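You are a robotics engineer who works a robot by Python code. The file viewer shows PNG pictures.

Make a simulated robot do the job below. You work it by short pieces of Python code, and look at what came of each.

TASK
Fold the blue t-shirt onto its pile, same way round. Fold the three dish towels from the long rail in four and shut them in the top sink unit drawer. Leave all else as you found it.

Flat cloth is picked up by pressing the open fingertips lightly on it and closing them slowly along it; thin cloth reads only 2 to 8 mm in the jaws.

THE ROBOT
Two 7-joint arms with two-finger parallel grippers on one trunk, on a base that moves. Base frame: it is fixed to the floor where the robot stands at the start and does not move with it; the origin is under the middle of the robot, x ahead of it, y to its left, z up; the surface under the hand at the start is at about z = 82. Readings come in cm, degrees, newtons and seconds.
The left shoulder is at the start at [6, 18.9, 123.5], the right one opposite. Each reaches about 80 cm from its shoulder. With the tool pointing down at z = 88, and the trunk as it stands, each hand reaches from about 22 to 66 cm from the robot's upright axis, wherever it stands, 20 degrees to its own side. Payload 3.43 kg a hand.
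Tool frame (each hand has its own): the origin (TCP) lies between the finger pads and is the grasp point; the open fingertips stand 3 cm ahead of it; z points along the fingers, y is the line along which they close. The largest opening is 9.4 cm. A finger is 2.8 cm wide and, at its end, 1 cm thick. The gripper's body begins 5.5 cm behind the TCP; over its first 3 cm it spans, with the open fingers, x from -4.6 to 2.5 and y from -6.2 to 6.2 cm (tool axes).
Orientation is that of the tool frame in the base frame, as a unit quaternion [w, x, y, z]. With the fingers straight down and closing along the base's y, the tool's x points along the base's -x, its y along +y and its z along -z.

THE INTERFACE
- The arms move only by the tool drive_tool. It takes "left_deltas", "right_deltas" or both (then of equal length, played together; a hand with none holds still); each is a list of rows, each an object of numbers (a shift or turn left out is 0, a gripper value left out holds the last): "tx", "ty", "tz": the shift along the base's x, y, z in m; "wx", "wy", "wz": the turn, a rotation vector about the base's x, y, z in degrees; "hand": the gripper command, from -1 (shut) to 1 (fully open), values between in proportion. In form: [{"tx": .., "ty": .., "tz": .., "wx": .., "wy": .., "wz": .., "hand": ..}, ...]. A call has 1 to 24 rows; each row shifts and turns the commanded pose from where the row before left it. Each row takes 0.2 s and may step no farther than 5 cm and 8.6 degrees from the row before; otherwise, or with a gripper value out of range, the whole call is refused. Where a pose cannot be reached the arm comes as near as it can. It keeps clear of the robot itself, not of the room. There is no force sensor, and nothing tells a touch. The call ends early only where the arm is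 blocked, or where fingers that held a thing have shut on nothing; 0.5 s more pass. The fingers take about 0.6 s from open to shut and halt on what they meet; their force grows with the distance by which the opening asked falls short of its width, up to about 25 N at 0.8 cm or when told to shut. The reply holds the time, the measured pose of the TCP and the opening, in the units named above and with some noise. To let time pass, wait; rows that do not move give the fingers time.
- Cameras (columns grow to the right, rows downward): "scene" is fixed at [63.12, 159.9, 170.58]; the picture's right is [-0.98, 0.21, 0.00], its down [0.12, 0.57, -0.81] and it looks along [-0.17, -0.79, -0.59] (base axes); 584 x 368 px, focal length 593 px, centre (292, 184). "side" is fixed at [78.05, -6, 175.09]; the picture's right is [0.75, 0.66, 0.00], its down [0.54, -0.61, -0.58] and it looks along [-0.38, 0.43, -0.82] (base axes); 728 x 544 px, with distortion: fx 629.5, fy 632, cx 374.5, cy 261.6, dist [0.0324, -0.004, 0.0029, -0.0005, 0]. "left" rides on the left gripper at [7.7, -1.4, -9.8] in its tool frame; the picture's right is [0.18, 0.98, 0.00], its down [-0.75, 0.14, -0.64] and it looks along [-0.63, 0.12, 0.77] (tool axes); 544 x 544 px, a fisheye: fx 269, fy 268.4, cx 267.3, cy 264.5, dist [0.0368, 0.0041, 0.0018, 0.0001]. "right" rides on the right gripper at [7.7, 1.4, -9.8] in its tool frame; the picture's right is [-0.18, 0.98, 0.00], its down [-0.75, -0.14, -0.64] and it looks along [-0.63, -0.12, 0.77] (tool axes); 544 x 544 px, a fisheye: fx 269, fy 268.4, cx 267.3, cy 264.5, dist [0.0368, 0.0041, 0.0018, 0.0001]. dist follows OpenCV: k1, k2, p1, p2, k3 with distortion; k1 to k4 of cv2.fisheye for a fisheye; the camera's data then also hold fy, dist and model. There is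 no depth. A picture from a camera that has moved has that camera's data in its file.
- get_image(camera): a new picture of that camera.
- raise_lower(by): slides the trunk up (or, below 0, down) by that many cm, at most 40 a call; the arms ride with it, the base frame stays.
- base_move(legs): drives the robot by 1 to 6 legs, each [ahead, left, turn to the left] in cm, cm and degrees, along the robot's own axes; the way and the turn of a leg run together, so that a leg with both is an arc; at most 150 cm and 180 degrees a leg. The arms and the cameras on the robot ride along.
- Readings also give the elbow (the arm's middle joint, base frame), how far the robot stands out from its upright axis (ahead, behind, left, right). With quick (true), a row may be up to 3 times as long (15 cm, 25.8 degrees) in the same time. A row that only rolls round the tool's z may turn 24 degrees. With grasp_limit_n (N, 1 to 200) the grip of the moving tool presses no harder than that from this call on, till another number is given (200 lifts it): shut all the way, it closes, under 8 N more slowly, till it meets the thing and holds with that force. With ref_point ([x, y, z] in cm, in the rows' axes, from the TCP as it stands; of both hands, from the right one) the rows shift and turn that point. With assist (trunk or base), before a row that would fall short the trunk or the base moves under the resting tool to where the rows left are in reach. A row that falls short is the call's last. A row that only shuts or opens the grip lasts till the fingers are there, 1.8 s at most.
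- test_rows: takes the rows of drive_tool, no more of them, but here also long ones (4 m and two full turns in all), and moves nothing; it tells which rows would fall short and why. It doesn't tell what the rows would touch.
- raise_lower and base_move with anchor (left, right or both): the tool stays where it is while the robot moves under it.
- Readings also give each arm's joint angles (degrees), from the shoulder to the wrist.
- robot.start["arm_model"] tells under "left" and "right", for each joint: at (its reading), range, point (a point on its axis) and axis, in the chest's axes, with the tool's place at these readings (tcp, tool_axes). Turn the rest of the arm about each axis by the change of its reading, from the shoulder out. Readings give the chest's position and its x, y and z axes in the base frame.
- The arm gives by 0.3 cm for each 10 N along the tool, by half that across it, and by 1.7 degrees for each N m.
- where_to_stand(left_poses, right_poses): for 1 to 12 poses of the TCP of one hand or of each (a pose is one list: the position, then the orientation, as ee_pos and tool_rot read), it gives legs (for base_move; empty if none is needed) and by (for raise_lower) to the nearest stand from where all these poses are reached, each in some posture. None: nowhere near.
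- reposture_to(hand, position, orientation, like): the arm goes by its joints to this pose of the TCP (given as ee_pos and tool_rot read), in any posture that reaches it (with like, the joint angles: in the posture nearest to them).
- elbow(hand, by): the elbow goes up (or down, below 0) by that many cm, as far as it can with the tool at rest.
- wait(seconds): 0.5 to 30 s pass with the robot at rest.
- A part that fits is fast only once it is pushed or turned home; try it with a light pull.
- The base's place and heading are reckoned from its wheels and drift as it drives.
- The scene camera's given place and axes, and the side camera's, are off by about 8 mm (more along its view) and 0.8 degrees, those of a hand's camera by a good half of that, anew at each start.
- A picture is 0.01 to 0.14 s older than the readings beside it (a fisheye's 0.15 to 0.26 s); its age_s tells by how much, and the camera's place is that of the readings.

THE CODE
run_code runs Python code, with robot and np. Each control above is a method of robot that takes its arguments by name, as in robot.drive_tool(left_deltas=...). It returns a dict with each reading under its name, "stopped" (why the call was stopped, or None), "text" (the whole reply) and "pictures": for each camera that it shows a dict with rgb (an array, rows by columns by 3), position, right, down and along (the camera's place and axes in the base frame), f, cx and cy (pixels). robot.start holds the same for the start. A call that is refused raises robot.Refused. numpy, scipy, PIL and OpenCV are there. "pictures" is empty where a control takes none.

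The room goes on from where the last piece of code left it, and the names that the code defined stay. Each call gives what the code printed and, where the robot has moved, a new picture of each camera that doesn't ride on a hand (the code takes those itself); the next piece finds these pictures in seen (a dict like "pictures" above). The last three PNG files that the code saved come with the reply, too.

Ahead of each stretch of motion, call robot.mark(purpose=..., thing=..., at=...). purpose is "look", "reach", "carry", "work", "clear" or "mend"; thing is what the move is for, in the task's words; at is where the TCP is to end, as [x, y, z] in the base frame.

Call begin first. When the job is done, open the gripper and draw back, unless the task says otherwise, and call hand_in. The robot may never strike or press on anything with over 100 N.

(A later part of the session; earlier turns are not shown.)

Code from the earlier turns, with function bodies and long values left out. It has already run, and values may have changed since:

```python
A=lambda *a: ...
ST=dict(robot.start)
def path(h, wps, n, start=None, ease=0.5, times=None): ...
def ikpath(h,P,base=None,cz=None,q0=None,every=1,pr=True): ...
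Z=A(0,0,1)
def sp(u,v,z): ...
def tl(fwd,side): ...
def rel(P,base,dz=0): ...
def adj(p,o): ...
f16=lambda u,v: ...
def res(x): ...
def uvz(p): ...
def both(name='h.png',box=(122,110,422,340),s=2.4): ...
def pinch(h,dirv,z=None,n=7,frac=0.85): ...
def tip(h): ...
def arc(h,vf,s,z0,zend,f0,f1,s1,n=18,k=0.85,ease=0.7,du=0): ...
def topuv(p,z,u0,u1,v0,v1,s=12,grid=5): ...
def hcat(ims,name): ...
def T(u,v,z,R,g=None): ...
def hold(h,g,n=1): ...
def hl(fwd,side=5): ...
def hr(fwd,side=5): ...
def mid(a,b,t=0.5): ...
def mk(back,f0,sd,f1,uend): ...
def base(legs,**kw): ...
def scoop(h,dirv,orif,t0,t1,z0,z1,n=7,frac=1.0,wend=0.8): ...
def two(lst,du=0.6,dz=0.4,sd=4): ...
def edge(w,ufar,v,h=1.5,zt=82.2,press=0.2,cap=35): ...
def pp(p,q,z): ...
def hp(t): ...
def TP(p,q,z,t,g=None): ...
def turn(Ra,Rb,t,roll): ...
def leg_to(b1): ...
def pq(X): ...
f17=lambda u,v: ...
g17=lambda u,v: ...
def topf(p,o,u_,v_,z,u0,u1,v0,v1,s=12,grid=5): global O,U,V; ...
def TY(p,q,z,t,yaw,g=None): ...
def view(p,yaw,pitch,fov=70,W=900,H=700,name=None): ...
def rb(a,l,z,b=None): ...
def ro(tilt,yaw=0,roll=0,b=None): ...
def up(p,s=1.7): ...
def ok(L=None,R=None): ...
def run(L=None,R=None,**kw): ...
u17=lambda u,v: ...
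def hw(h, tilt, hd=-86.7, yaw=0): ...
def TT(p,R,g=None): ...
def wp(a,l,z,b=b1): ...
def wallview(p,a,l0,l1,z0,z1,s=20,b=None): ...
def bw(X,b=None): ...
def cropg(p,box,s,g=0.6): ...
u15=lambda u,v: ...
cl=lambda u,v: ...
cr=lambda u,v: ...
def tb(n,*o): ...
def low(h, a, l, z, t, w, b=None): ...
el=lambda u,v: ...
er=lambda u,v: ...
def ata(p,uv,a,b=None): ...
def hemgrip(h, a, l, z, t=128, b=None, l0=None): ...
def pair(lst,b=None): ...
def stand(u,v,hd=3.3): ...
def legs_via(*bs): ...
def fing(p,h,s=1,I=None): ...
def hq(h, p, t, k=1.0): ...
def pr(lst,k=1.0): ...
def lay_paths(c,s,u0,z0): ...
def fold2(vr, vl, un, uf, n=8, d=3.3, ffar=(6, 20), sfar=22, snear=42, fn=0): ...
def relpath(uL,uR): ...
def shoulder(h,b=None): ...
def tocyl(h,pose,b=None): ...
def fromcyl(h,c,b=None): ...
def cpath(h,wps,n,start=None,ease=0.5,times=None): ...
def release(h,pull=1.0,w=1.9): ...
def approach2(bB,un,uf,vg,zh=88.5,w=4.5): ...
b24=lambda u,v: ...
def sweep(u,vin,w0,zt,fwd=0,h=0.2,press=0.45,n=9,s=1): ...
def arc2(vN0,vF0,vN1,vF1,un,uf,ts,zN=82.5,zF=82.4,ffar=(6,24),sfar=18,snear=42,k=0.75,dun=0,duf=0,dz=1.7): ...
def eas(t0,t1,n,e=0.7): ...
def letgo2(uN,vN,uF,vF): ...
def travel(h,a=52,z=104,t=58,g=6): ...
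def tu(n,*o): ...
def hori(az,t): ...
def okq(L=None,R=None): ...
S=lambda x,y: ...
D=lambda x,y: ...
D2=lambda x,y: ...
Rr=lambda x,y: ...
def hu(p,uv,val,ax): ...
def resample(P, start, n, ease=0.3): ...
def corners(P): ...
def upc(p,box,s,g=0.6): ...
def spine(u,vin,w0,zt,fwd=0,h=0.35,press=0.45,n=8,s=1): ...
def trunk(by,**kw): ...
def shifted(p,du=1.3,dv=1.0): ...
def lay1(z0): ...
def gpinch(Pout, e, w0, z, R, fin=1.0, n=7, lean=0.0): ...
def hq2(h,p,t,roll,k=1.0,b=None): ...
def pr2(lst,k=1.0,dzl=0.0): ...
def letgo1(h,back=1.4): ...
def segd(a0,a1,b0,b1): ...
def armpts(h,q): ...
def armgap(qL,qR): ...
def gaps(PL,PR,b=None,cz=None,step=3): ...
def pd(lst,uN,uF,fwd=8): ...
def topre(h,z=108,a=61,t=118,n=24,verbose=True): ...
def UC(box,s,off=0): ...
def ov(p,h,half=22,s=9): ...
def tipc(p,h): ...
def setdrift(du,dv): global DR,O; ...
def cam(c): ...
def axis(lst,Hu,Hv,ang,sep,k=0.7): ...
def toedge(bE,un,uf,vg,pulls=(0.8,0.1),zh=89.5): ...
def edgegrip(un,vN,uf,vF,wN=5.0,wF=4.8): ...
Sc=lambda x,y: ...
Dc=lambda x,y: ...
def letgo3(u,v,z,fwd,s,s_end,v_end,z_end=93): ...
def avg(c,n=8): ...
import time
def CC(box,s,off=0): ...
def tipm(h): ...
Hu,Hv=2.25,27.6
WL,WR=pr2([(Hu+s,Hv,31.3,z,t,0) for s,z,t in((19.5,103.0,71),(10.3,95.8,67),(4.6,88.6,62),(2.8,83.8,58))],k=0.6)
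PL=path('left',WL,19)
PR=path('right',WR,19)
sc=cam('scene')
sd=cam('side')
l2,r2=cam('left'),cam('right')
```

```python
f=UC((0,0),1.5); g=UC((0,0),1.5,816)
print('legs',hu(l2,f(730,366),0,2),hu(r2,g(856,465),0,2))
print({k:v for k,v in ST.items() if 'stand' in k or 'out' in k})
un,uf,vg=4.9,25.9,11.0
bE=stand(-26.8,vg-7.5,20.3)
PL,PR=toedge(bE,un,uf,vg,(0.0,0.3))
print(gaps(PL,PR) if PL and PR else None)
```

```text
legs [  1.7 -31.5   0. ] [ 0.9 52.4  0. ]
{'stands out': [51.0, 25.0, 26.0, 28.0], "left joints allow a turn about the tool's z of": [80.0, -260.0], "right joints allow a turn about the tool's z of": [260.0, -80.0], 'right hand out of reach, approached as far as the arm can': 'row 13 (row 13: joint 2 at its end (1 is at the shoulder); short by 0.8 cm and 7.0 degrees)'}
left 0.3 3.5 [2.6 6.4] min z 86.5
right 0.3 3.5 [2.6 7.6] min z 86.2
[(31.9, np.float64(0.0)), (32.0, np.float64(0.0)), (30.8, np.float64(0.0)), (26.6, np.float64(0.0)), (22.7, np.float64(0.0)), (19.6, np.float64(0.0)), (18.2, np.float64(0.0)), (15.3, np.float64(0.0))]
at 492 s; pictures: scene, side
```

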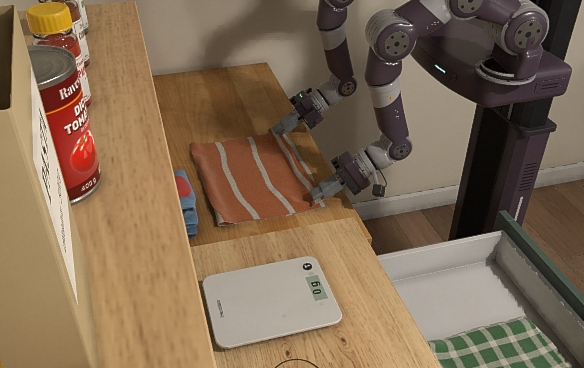

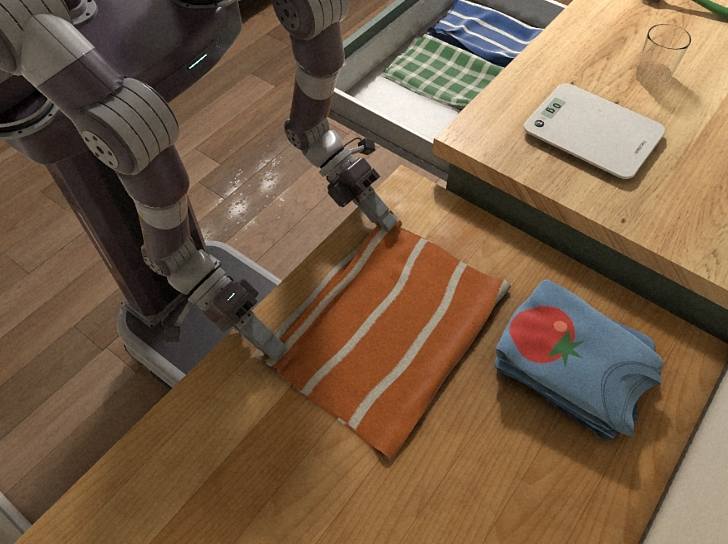

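```python
robot.mark(purpose='clear',thing='orange dish towel',at=[float(x) for x in PL[-1][0]])
run(PL,PR)
robot.mark(purpose='reach',thing='orange dish towel',at=[float(x) for x in sp(un,vg,92.5)])
base([leg_to(bE)])
sc=cam('scene'); sd=cam('side'); l2,r2=cam('left'),cam('right')
hcat([topuv(sd,82.6,-10,40,0,55,14),topuv(sc,82.6,-10,40,0,55,14)],'b.png')
hcat([topuv(l2,82.5,-5,35,-5,35,20),topuv(r2,82.3,-5,35,-5,35,20)],'a.png')
print(uvz(tipm('left')),uvz(tipm('right')),uvz(A(*ST['robot x, y, heading'][:2],0)))
```

```text
left [15.69 29.16 92.52] err [-0.02 -0.05  0.02] 0.5° z [ 0.  0. -1.] y [0.24 0.97 0.  ] w 4.59 q [-37.9, 42.5, 22.6, 107.0, -2.6, 7.8, 23.1]
right [35.9  24.14 92.5 ] err [0.02 0.   0.01] 0.2° z [ 0.08  0.02 -1.  ] y [0.23 0.97 0.04] w 4.59 q [-13.2, 56.2, 15.8, 77.6, -0.2, 25.4, 30.2]
base [-16.86, 29.37, 3.4] chest z 124.13 t 497.1 stopped None
left [32.75 14.41 92.55] err [0. 0. 0.] 0.0° z [ 0. -0. -1.] y [-0.06  1.   -0.  ] w 4.59 q [-37.6, 42.6, 22.4, 107.1, 0.6, 7.9, 20.1]
right [53.49 15.44 92.58] err [0. 0. 0.] 0.0° z [ 0.07  0.05 -1.  ] y [-0.07  1.    0.04] w 4.59 q [-13.2, 56.0, 15.9, 77.8, -0.2, 25.2, 30.2]
base [1.43, 4.49, 20.6] chest z 124.12 t 499.4 stopped None
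[ 4.46 11.15 89.55] [25.46 11.12 89.59] [-27.38   3.06   0.  ]
at 499 s; pictures: scene, side, b.png, a.png
```

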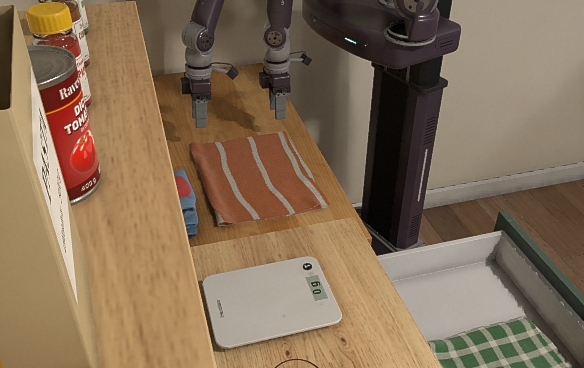

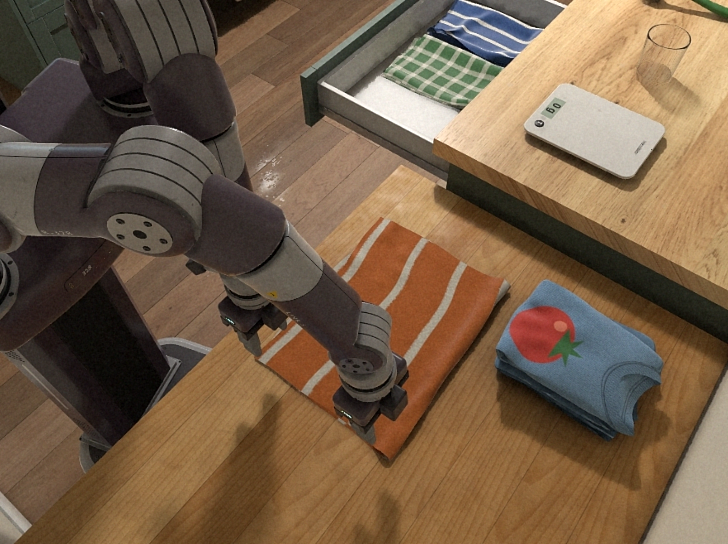

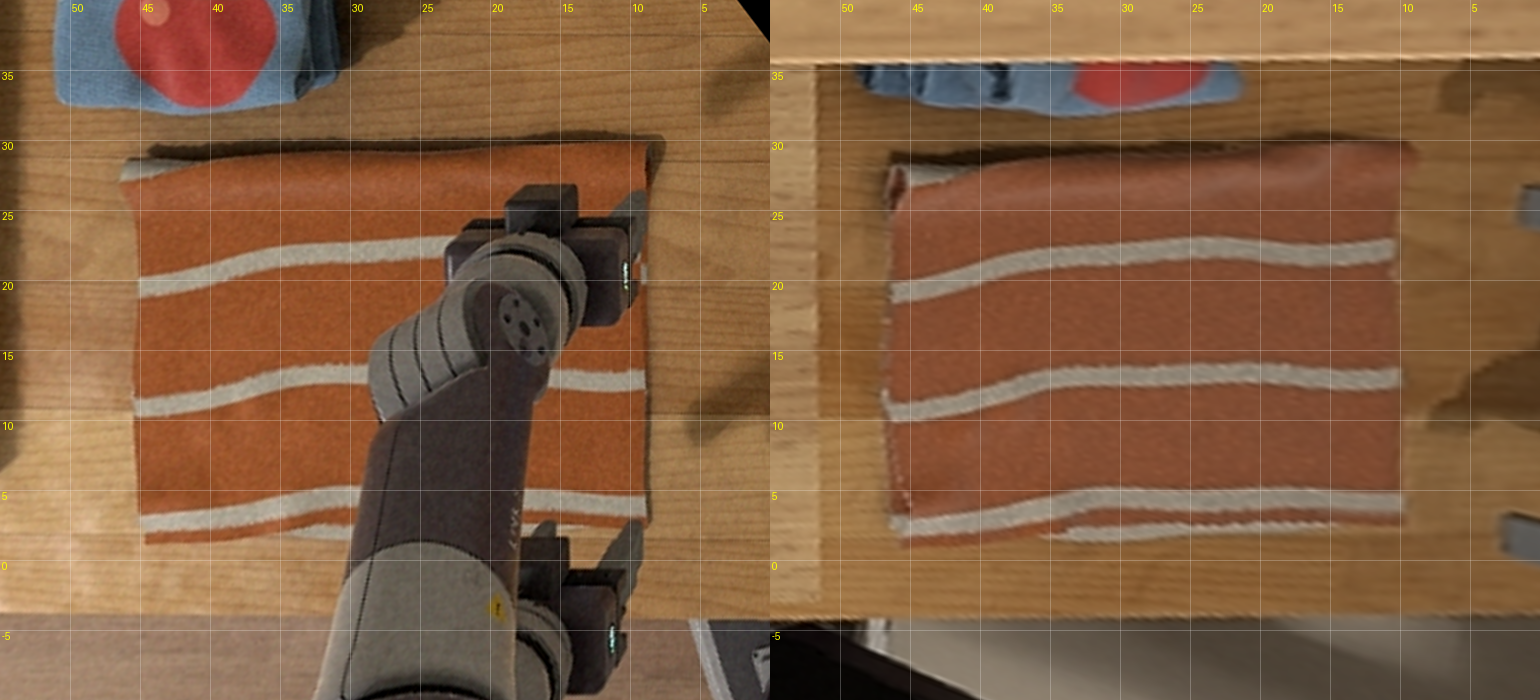

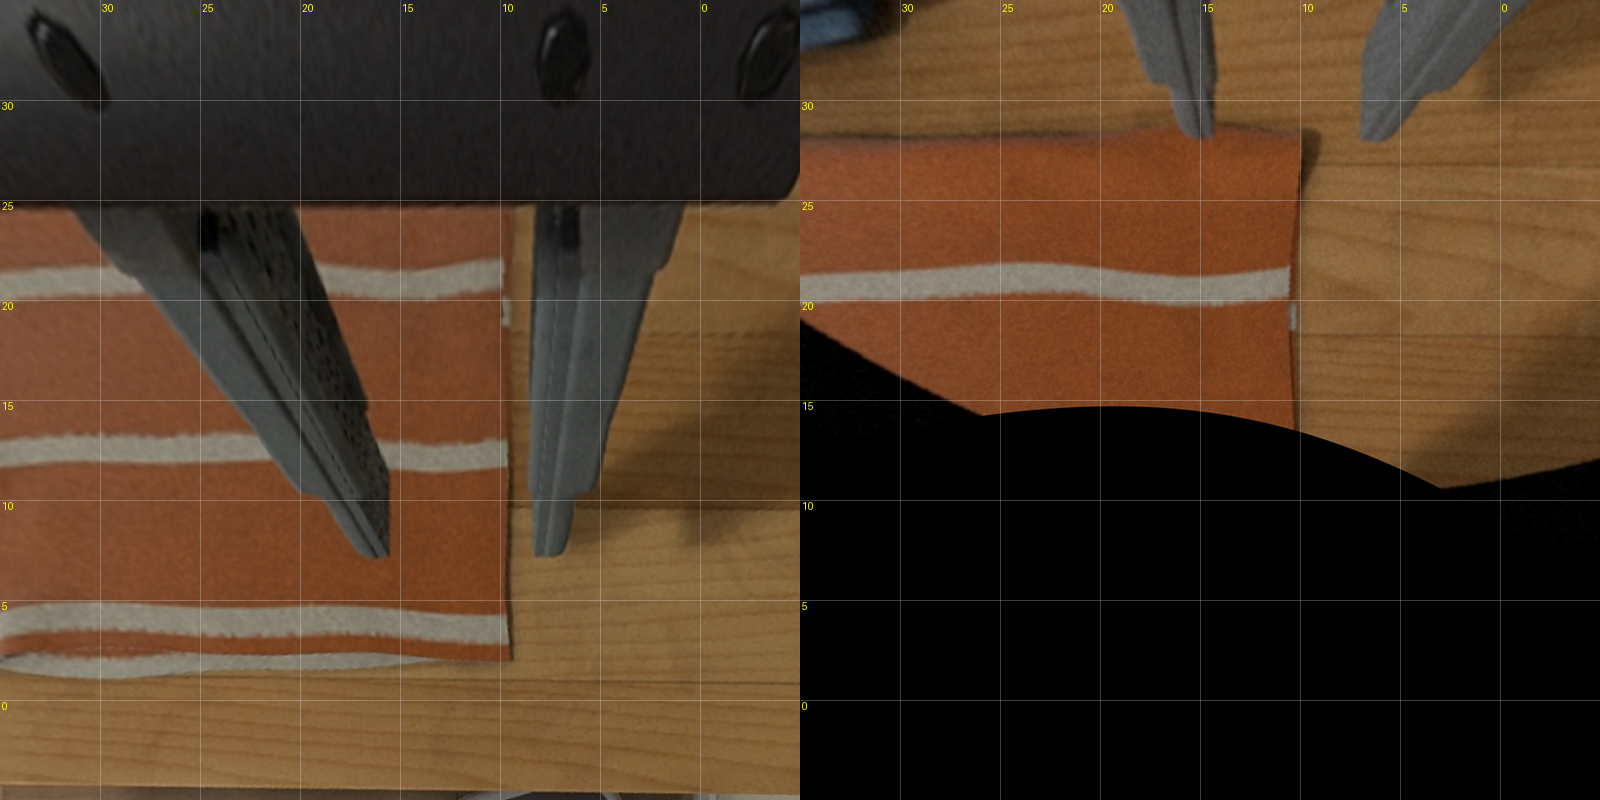

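```python
un,vN,uf,vF=4.3,9.55,24.9,10.05
PL,PR=edgegrip(un,vN,uf,vF)
print(len(PL),ok(PL,PR),gaps(PL,PR))
robot.mark(purpose='reach',thing='orange dish towel',at=[float(x) for x in PL[-4][0]])
run(PL,PR)
l2,r2=cam('left'),cam('right')
hcat([upc(l2,(120,180,420,480),2.7),upc(r2,(130,180,430,480),2.7)],'a.png')
print(uvz(tipm('left')),uvz(tipm('right')))
```

```text
24 True [(12.8, np.float64(0.0)), (11.5, np.float64(0.0)), (11.2, np.float64(0.0)), (11.3, np.float64(0.0)), (11.4, np.float64(0.0)), (11.7, np.float64(0.0)), (11.7, np.float64(0.0)), (11.8, np.float64(0.0))]
left [32.61 16.57 88.49] err [ 0.15 -0.09 -0.08] 0.3° z [-0.    0.08 -1.  ] y [-0.06  1.    0.08] w 0.37 q [-36.6, 40.9, 39.3, 92.9, -27.5, 9.2, 46.9]
right [52.8  17.98 88.21] err [ 0.11 -0.15 -0.06] 0.3° z [ 0.1   0.08 -0.99] y [-0.06  1.    0.08] w 0.78 q [-16.2, 62.5, 17.0, 72.6, 0.9, 20.4, 32.5]
base [1.45, 4.48, 20.6] chest z 124.14 t 505.6 stopped None
[ 4.46 13.56 85.5 ] [24.99 13.8  85.23]
at 506 s; pictures: scene, side, a.png
```

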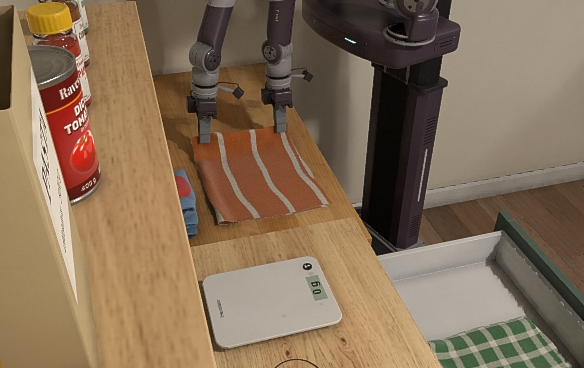

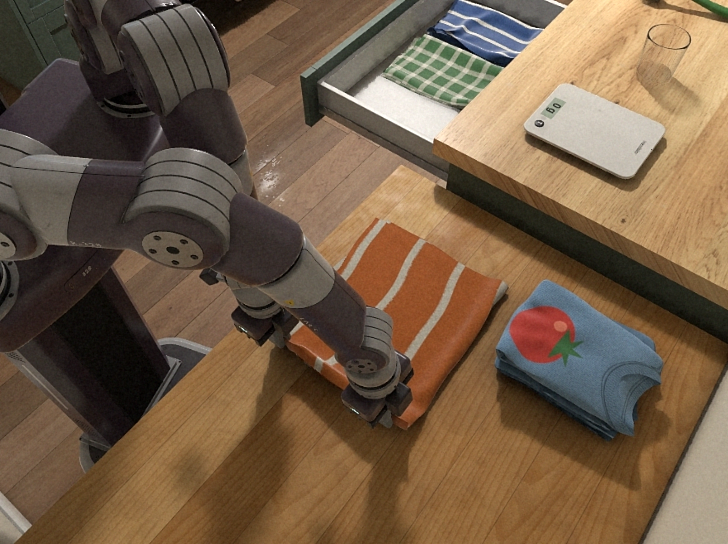

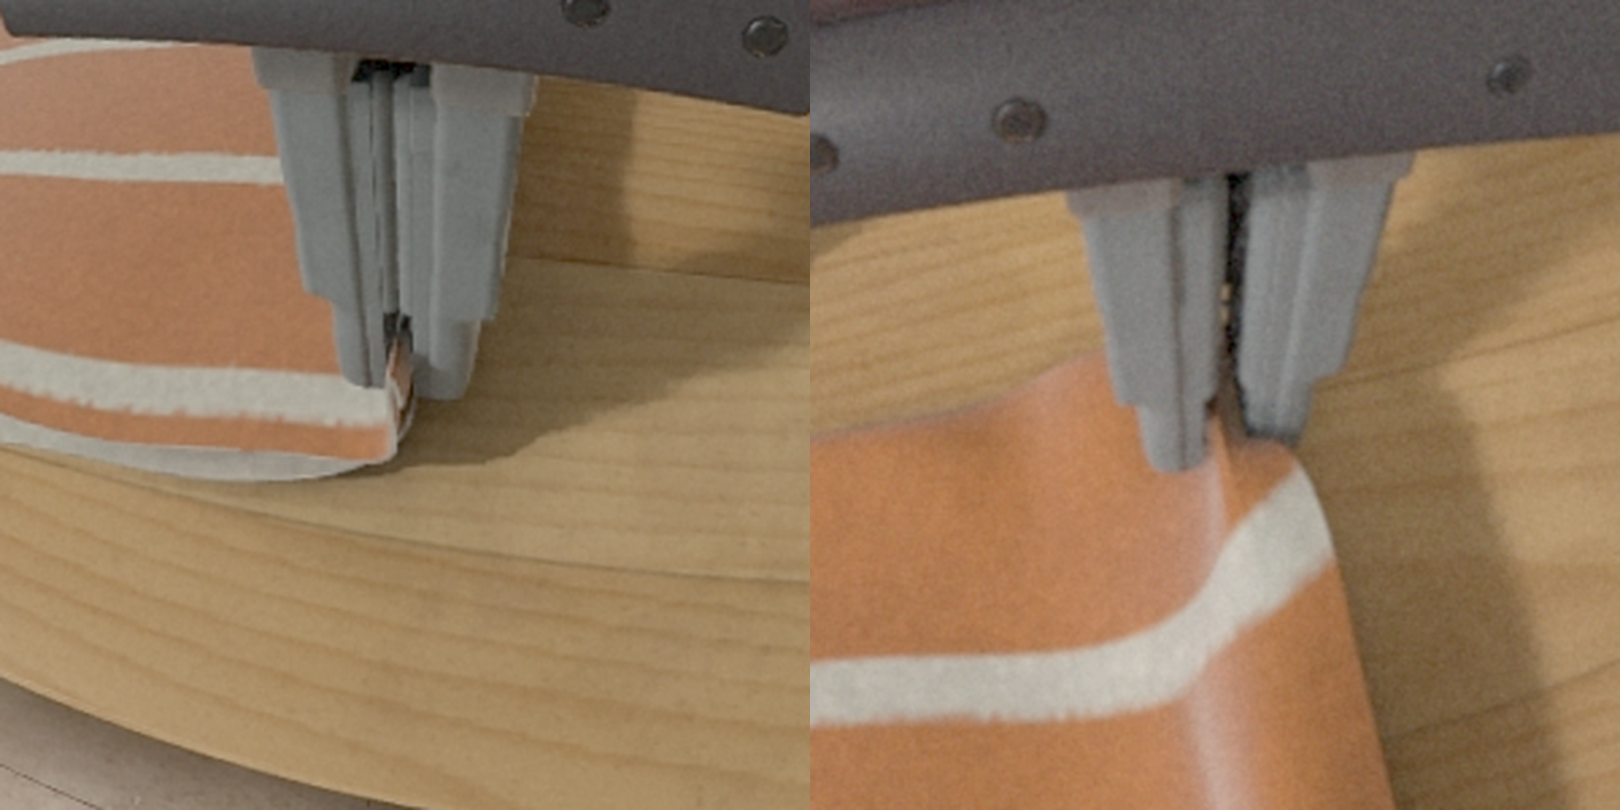

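```python
vb=13.7
for vt in (15.4,18,21):
    WL=[T(4.4,(vb+vt)/2,97,tl(0,-2)),T(4.4,vt,111.5,tl(0,-12))]; WR=[T(25.0,(vb+vt)/2,96.7,tl(6,5)),T(25.0,vt,111.2,tl(8,10))]
    PL=path('left',WL,14); PR=path('right',WR,14)
    print(vt,ok(PL,PR),gaps(PL,PR,step=2))
    print(np.round(ikpath('left',PL,pr=False)[-1][0]),np.round(ikpath('right',PR,pr=False)[-1][0]))
```

```text
15.4 True [(12.1, np.float64(0.0)), (12.7, np.float64(0.0)), (14.2, np.float64(0.0)), (16.1, np.float64(0.0)), (16.6, np.float64(0.0)), (17.2, np.float64(0.0)), (17.6, np.float64(0.0))]
[-22.   8.  17. 115.  19.  41. -10.] [-16.  32.   9.  86.   6.  42.  30.]
18 True [(12.1, np.float64(0.0)), (12.7, np.float64(0.0)), (14.2, np.float64(0.0)), (16.1, np.float64(0.0)), (16.7, np.float64(0.0)), (17.3, np.float64(0.0)), (17.8, np.float64(0.0))]
[-17.   8.  17. 116.  18.  42. -14.] [-18.  35.   7.  82.   5.  43.  33.]
21 True [(12.0, np.float64(0.0)), (12.7, np.float64(0.0)), (14.2, np.float64(0.0)), (16.0, np.float64(0.0)), (16.8, np.float64(0.0)), (17.5, np.float64(0.0)), (18.0, np.float64(0.0))]
[-12.   8.  16. 116.  18.  43. -19.] [-21.  39.   6.  77.   4.  46.  37.]
at 506 s; pictures: scene, side
```

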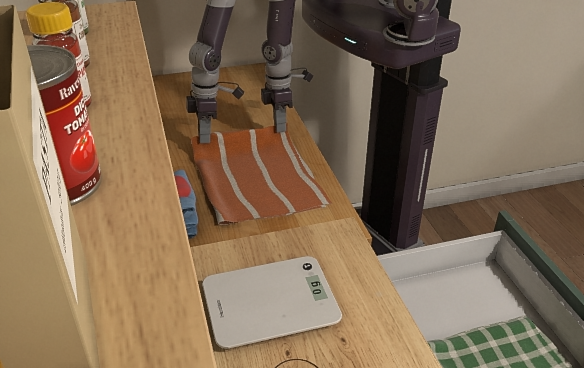

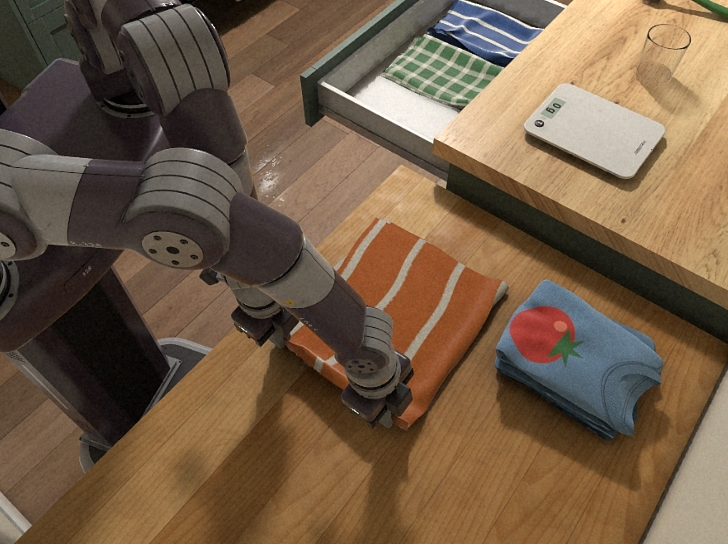

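```python
vt=6.0
WL=[T(4.4,11.0,97,tl(0,-2)),T(4.4,vt,111.5,tl(0,-12))]; WR=[T(25.0,11.2,96.7,tl(6,5)),T(25.0,vt,111.2,tl(8,10))]
PL=path('left',WL,14); PR=path('right',WR,14)
gp=gaps(PL,PR,step=2); print(ok(PL,PR),gp)
assert min(g[0] for g in gp)>10.5
robot.mark(purpose='carry',thing='orange dish towel',at=[float(x) for x in PL[-1][0]+9*Z])
run(PL,PR)
trunk(9)
time.sleep(1)
sc=cam('scene'); sd=cam('side'); l2,r2=cam('left'),cam('right')
hcat([up(l2,1.5),up(r2,1.5)],'a.png')
hcat([cropg(sc,(150,0,340,160),5,0.8)],'b.png')
print(uvz(tipm('left')),uvz(tipm('right')))
```

```text
True [(12.1, np.float64(0.0)), (12.7, np.float64(0.0)), (14.2, np.float64(0.0)), (16.1, np.float64(0.0)), (16.4, np.float64(0.0)), (16.6, np.float64(0.0)), (16.8, np.float64(0.0))]
left [ 33.14   9.77 114.29] err [ 0.19 -0.1  -0.14] 0.2° z [ 0.01 -0.2  -0.98] y [-0.06  0.98 -0.21] w 0.37 q [-38.1, 11.7, 14.3, 112.5, 17.8, 38.3, 7.5]
right [ 53.4    9.73 114.07] err [ 0.24 -0.17 -0.06] 0.3° z [ 0.13  0.18 -0.97] y [-0.06  0.98  0.18] w 0.61 q [-4.4, 22.8, 13.3, 95.6, 10.7, 37.6, 14.2]
base [1.45, 4.48, 20.6] chest z 124.14 t 509.0 stopped None
left [ 33.13   9.74 123.24] err [0. 0. 0.] 0.0° z [ 0.02 -0.2  -0.98] y [-0.06  0.98 -0.21] w 0.37 q [-38.3, 13.2, 11.8, 114.2, 18.0, 37.6, 7.3]
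right [ 53.35   9.73 122.96] err [0. 0. 0.] 0.0° z [ 0.12  0.18 -0.98] y [-0.06  0.98  0.18] w 0.61 q [-4.5, 23.1, 12.8, 96.2, 10.7, 37.3, 14.2]
base [1.45, 4.48, 20.6] chest z 133.17 t 510.6 stopped None
[  4.59   5.86 120.3 ] [ 25.16   5.83 120.03]
at 512 s; pictures: scene, side, a.png, b.png
```

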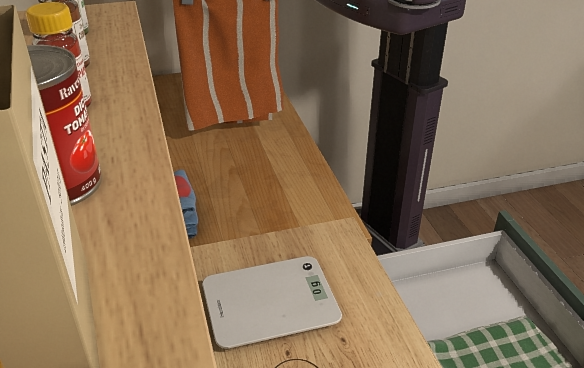

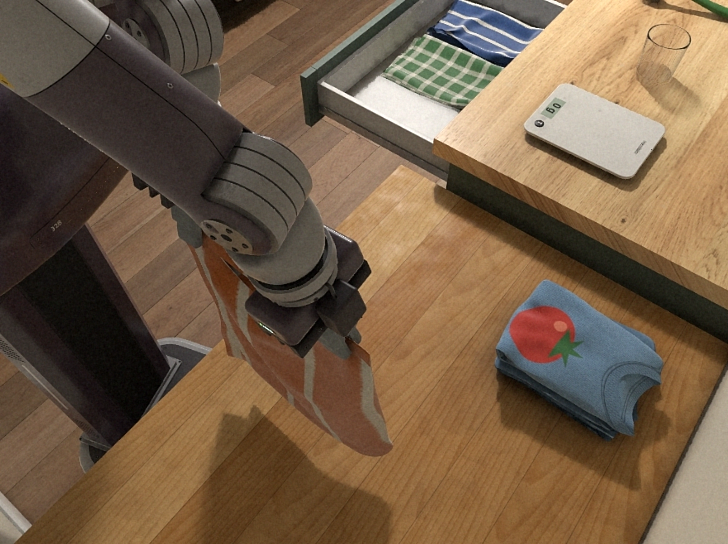

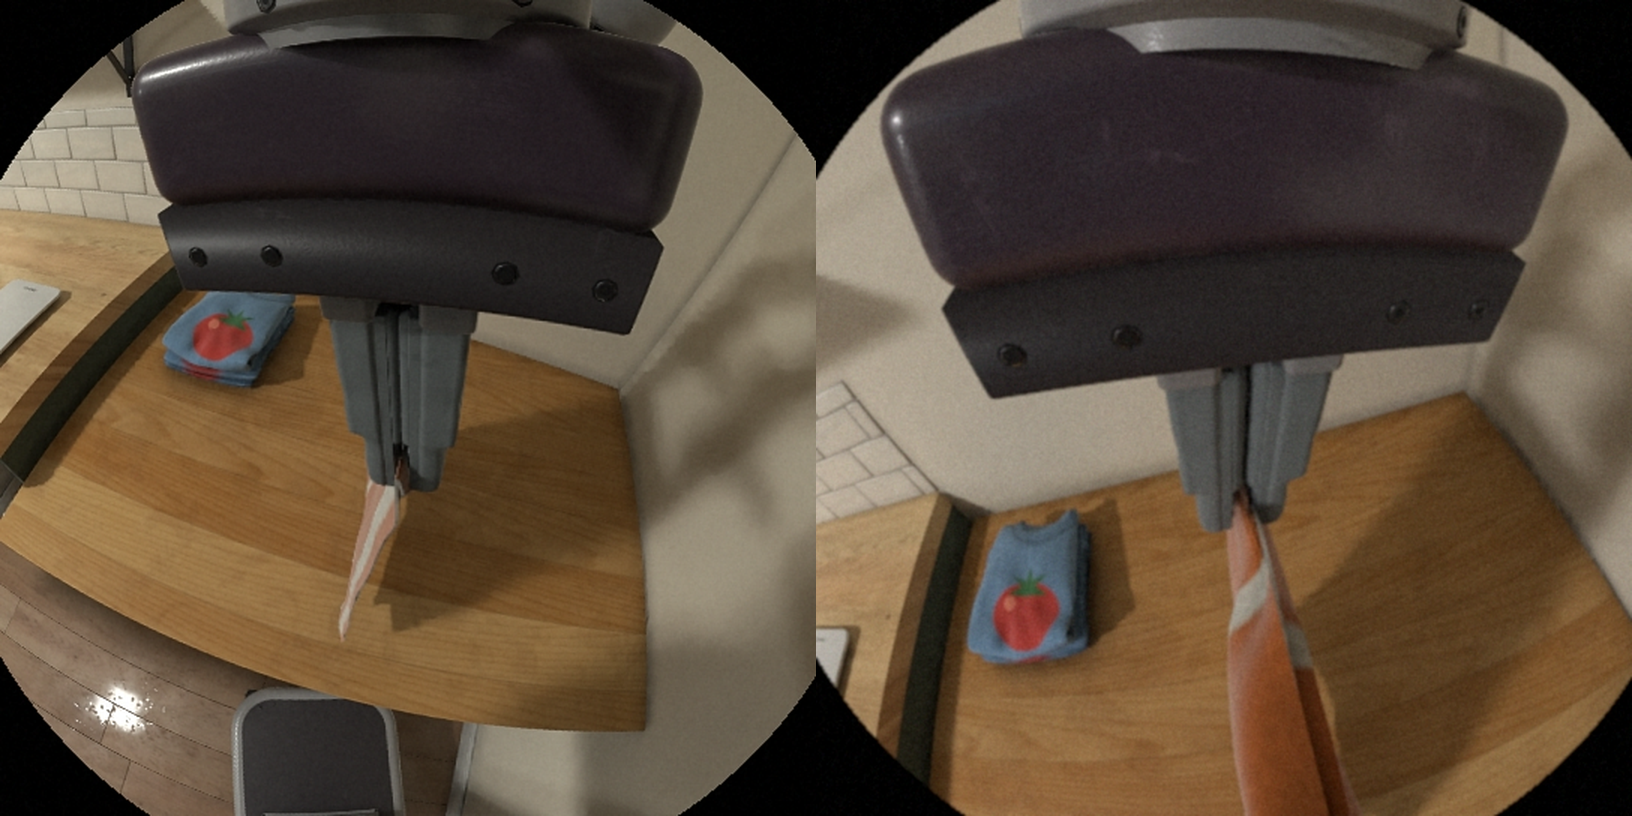

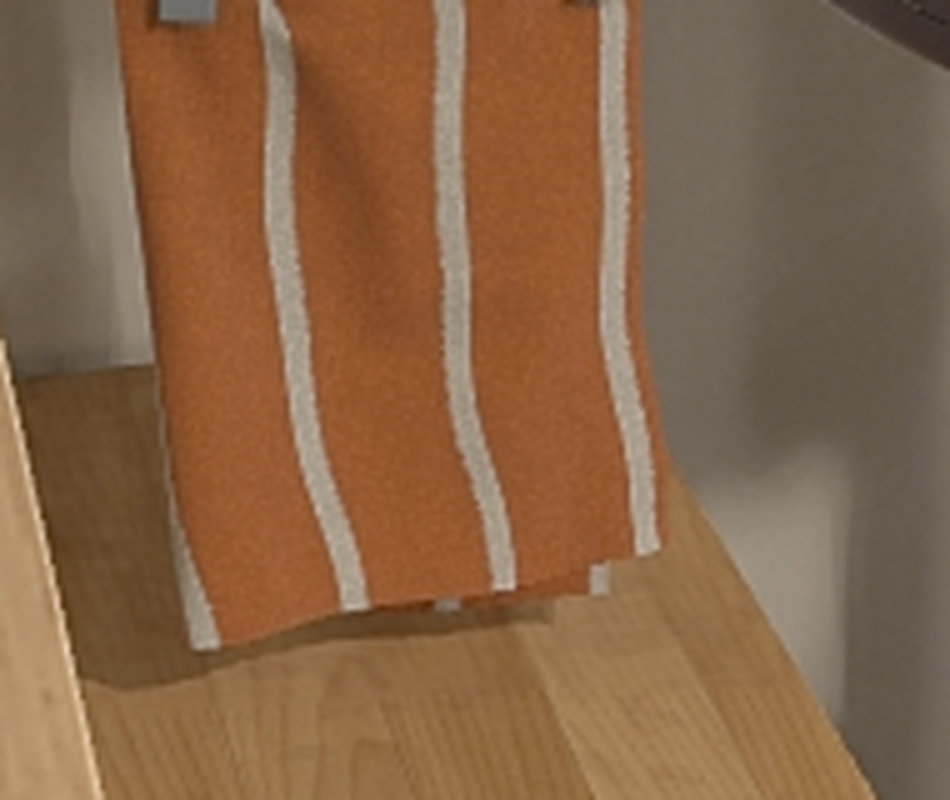

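```python
fs=CC((150,0),5)
for n,p in (('far',(192,650)),('far2',(220,647)),('mid',(355,610)),('mid2',(503,590)),('near top',(660,550)),('near low',(607,594))): print(n,hu(sc,fs(*p),6,1))
f=UC((0,0),1.5)
tu('near top',(sc,fs(660,550)),(l2,f(343,641)))
hcat([cropg(sd,(170,220,410,480),4,0.8),upc(l2,(190,290,310,450),6)],'a.png')
print(ST['stands out'])
```

```text
far [29.5  6.  85.1]
far2 [27.9  6.  85. ]
mid [20.2  6.  86.2]
mid2 [11.6  6.  86.2]
near top [ 2.4  6.  87.5]
near low [ 5.5  6.  85. ]
near top [ 1.8  5.6 87.1] [0.42, 0.42]
[54.0, 26.0, 28.0, 27.0]
at 512 s; pictures: a.png
```

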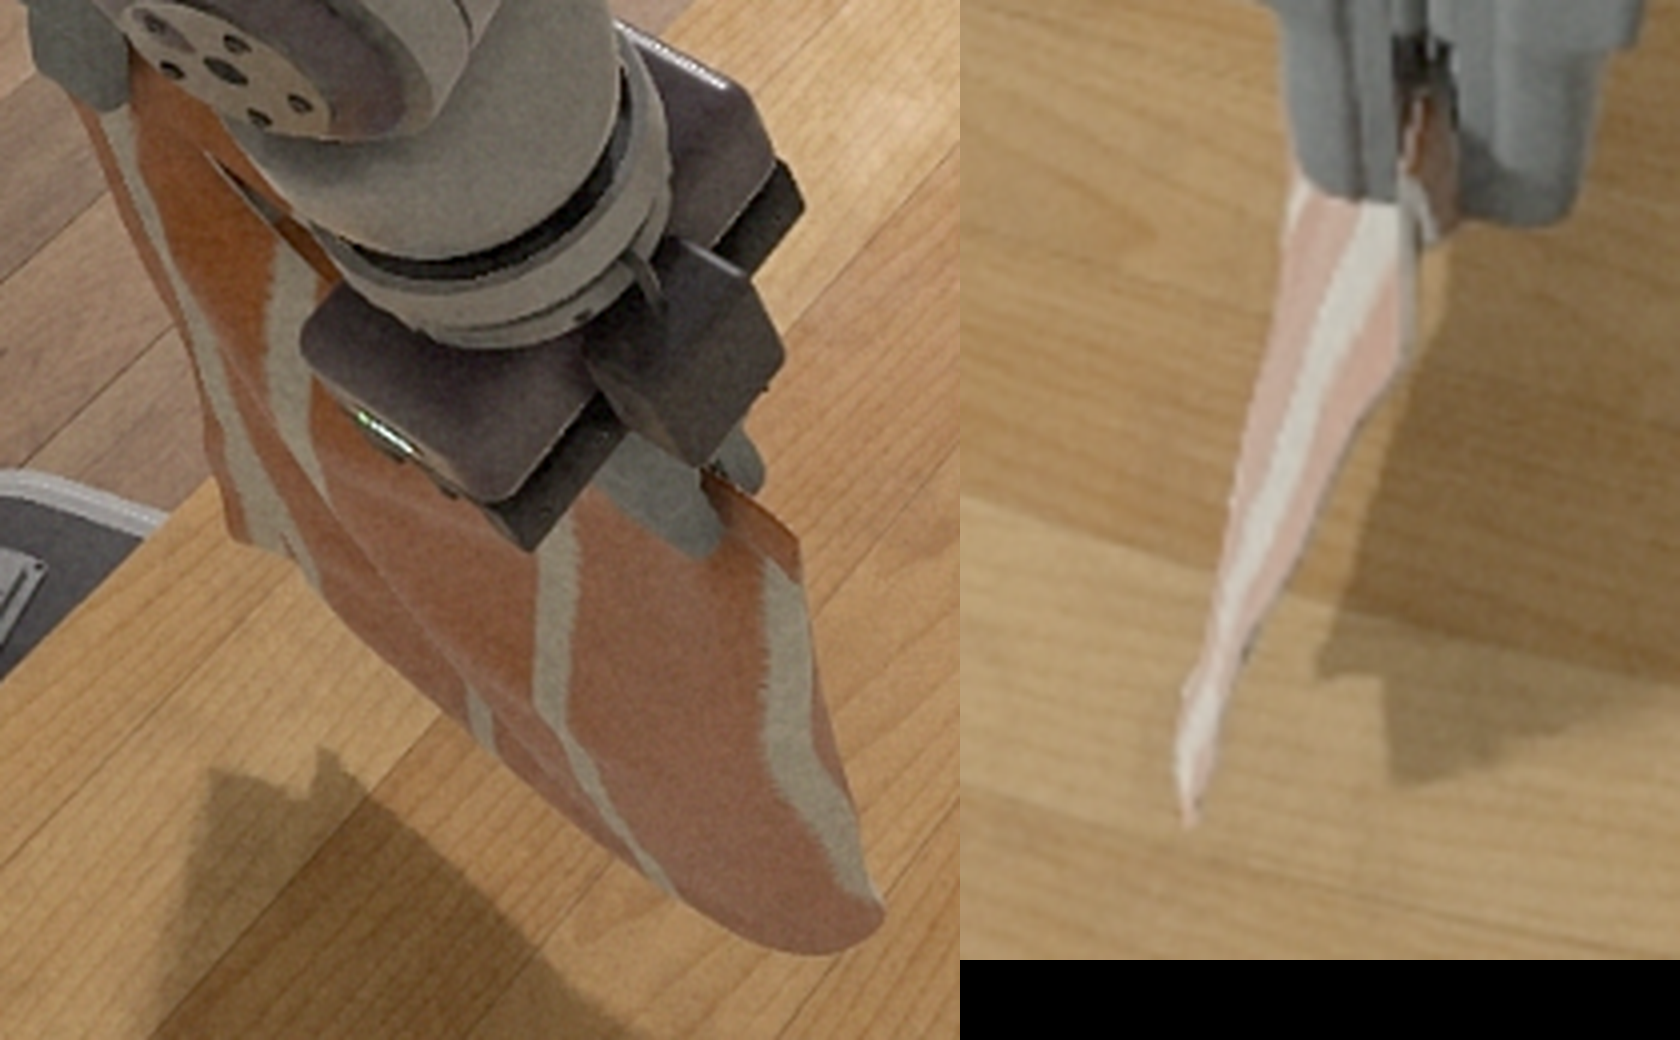

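```python
bD=stand(-58.5,64.3,20.3)
lg=legs_via(stand(-58.8,30,20.3),bD); print(lg)
robot.mark(purpose='carry',thing='orange dish towel',at=[float(x) for x in sp(-26.5,67.2,123.2)])
base(lg)
time.sleep(1.5)
sc=cam('scene'); sd=cam('side'); l2,r2=cam('left'),cam('right')
hcat([up(l2,1.5),up(r2,1.5)],'a.png')
print(uvz(tipm('left')),uvz(tipm('right')),uvz(A(*ST['robot x, y, heading'][:2],0)))
hcat([ov(sc,'left'),ov(sc,'right')],'b.png')
```

```text
[[-22.098833620114263, 35.02077428770057, -0.30000000000001137], [10.31524089877877, 32.71354161811528, 0.0]]
left [ -1.33  67.9  123.3 ] err [0. 0. 0.] 0.0° z [ 0.01 -0.21 -0.98] y [-0.06  0.98 -0.21] w 0.37 q [-38.1, 13.3, 11.7, 113.9, 18.2, 38.1, 7.0]
right [ 18.87  67.89 123.01] err [0. 0. 0.] 0.0° z [ 0.12  0.18 -0.98] y [-0.06  0.98  0.18] w 0.61 q [-4.5, 23.2, 12.8, 96.1, 10.7, 37.4, 14.2]
base [-32.81, 62.22, 20.5] chest z 133.19 t 516.8 stopped None
[-26.49  65.91 120.36] [ -5.92  65.88 120.08] [-58.24  62.67   0.  ]
at 519 s; pictures: scene, side, a.png, b.png
```

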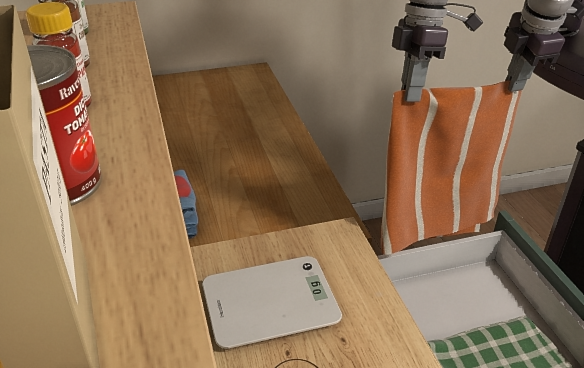

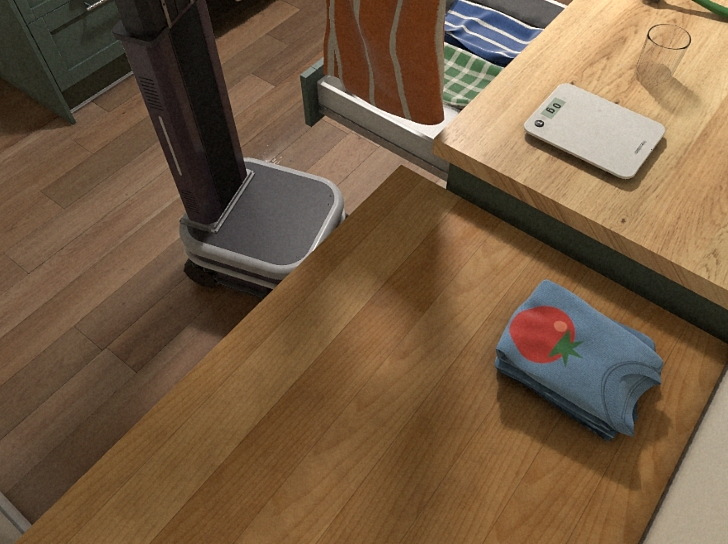

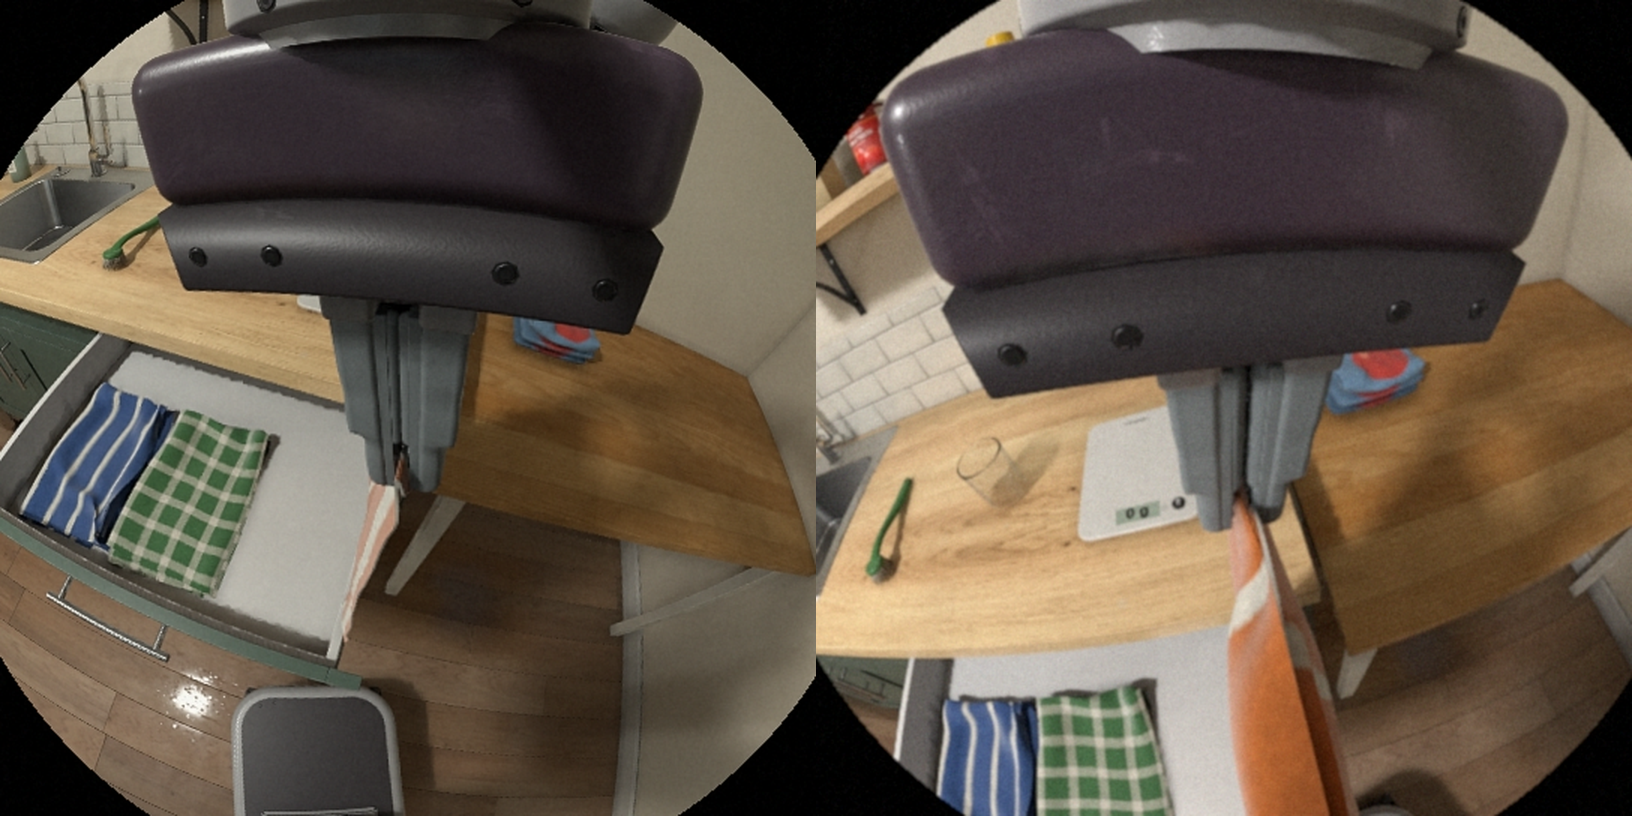

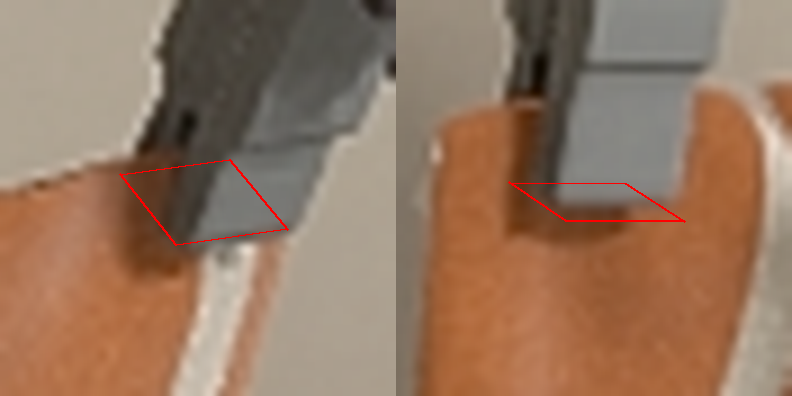

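```python
hcat([topuv(l2,83.7,-42,8,55,105,16),topuv(l2,76.3,-42,8,55,105,16)],'a.png')
hcat([cropg(sc,(370,190,520,290),6,0.8),cropg(sd,(300,40,470,160),5,0.8)],'b.png')
```

```text
at 519 s; pictures: a.png, b.png
```

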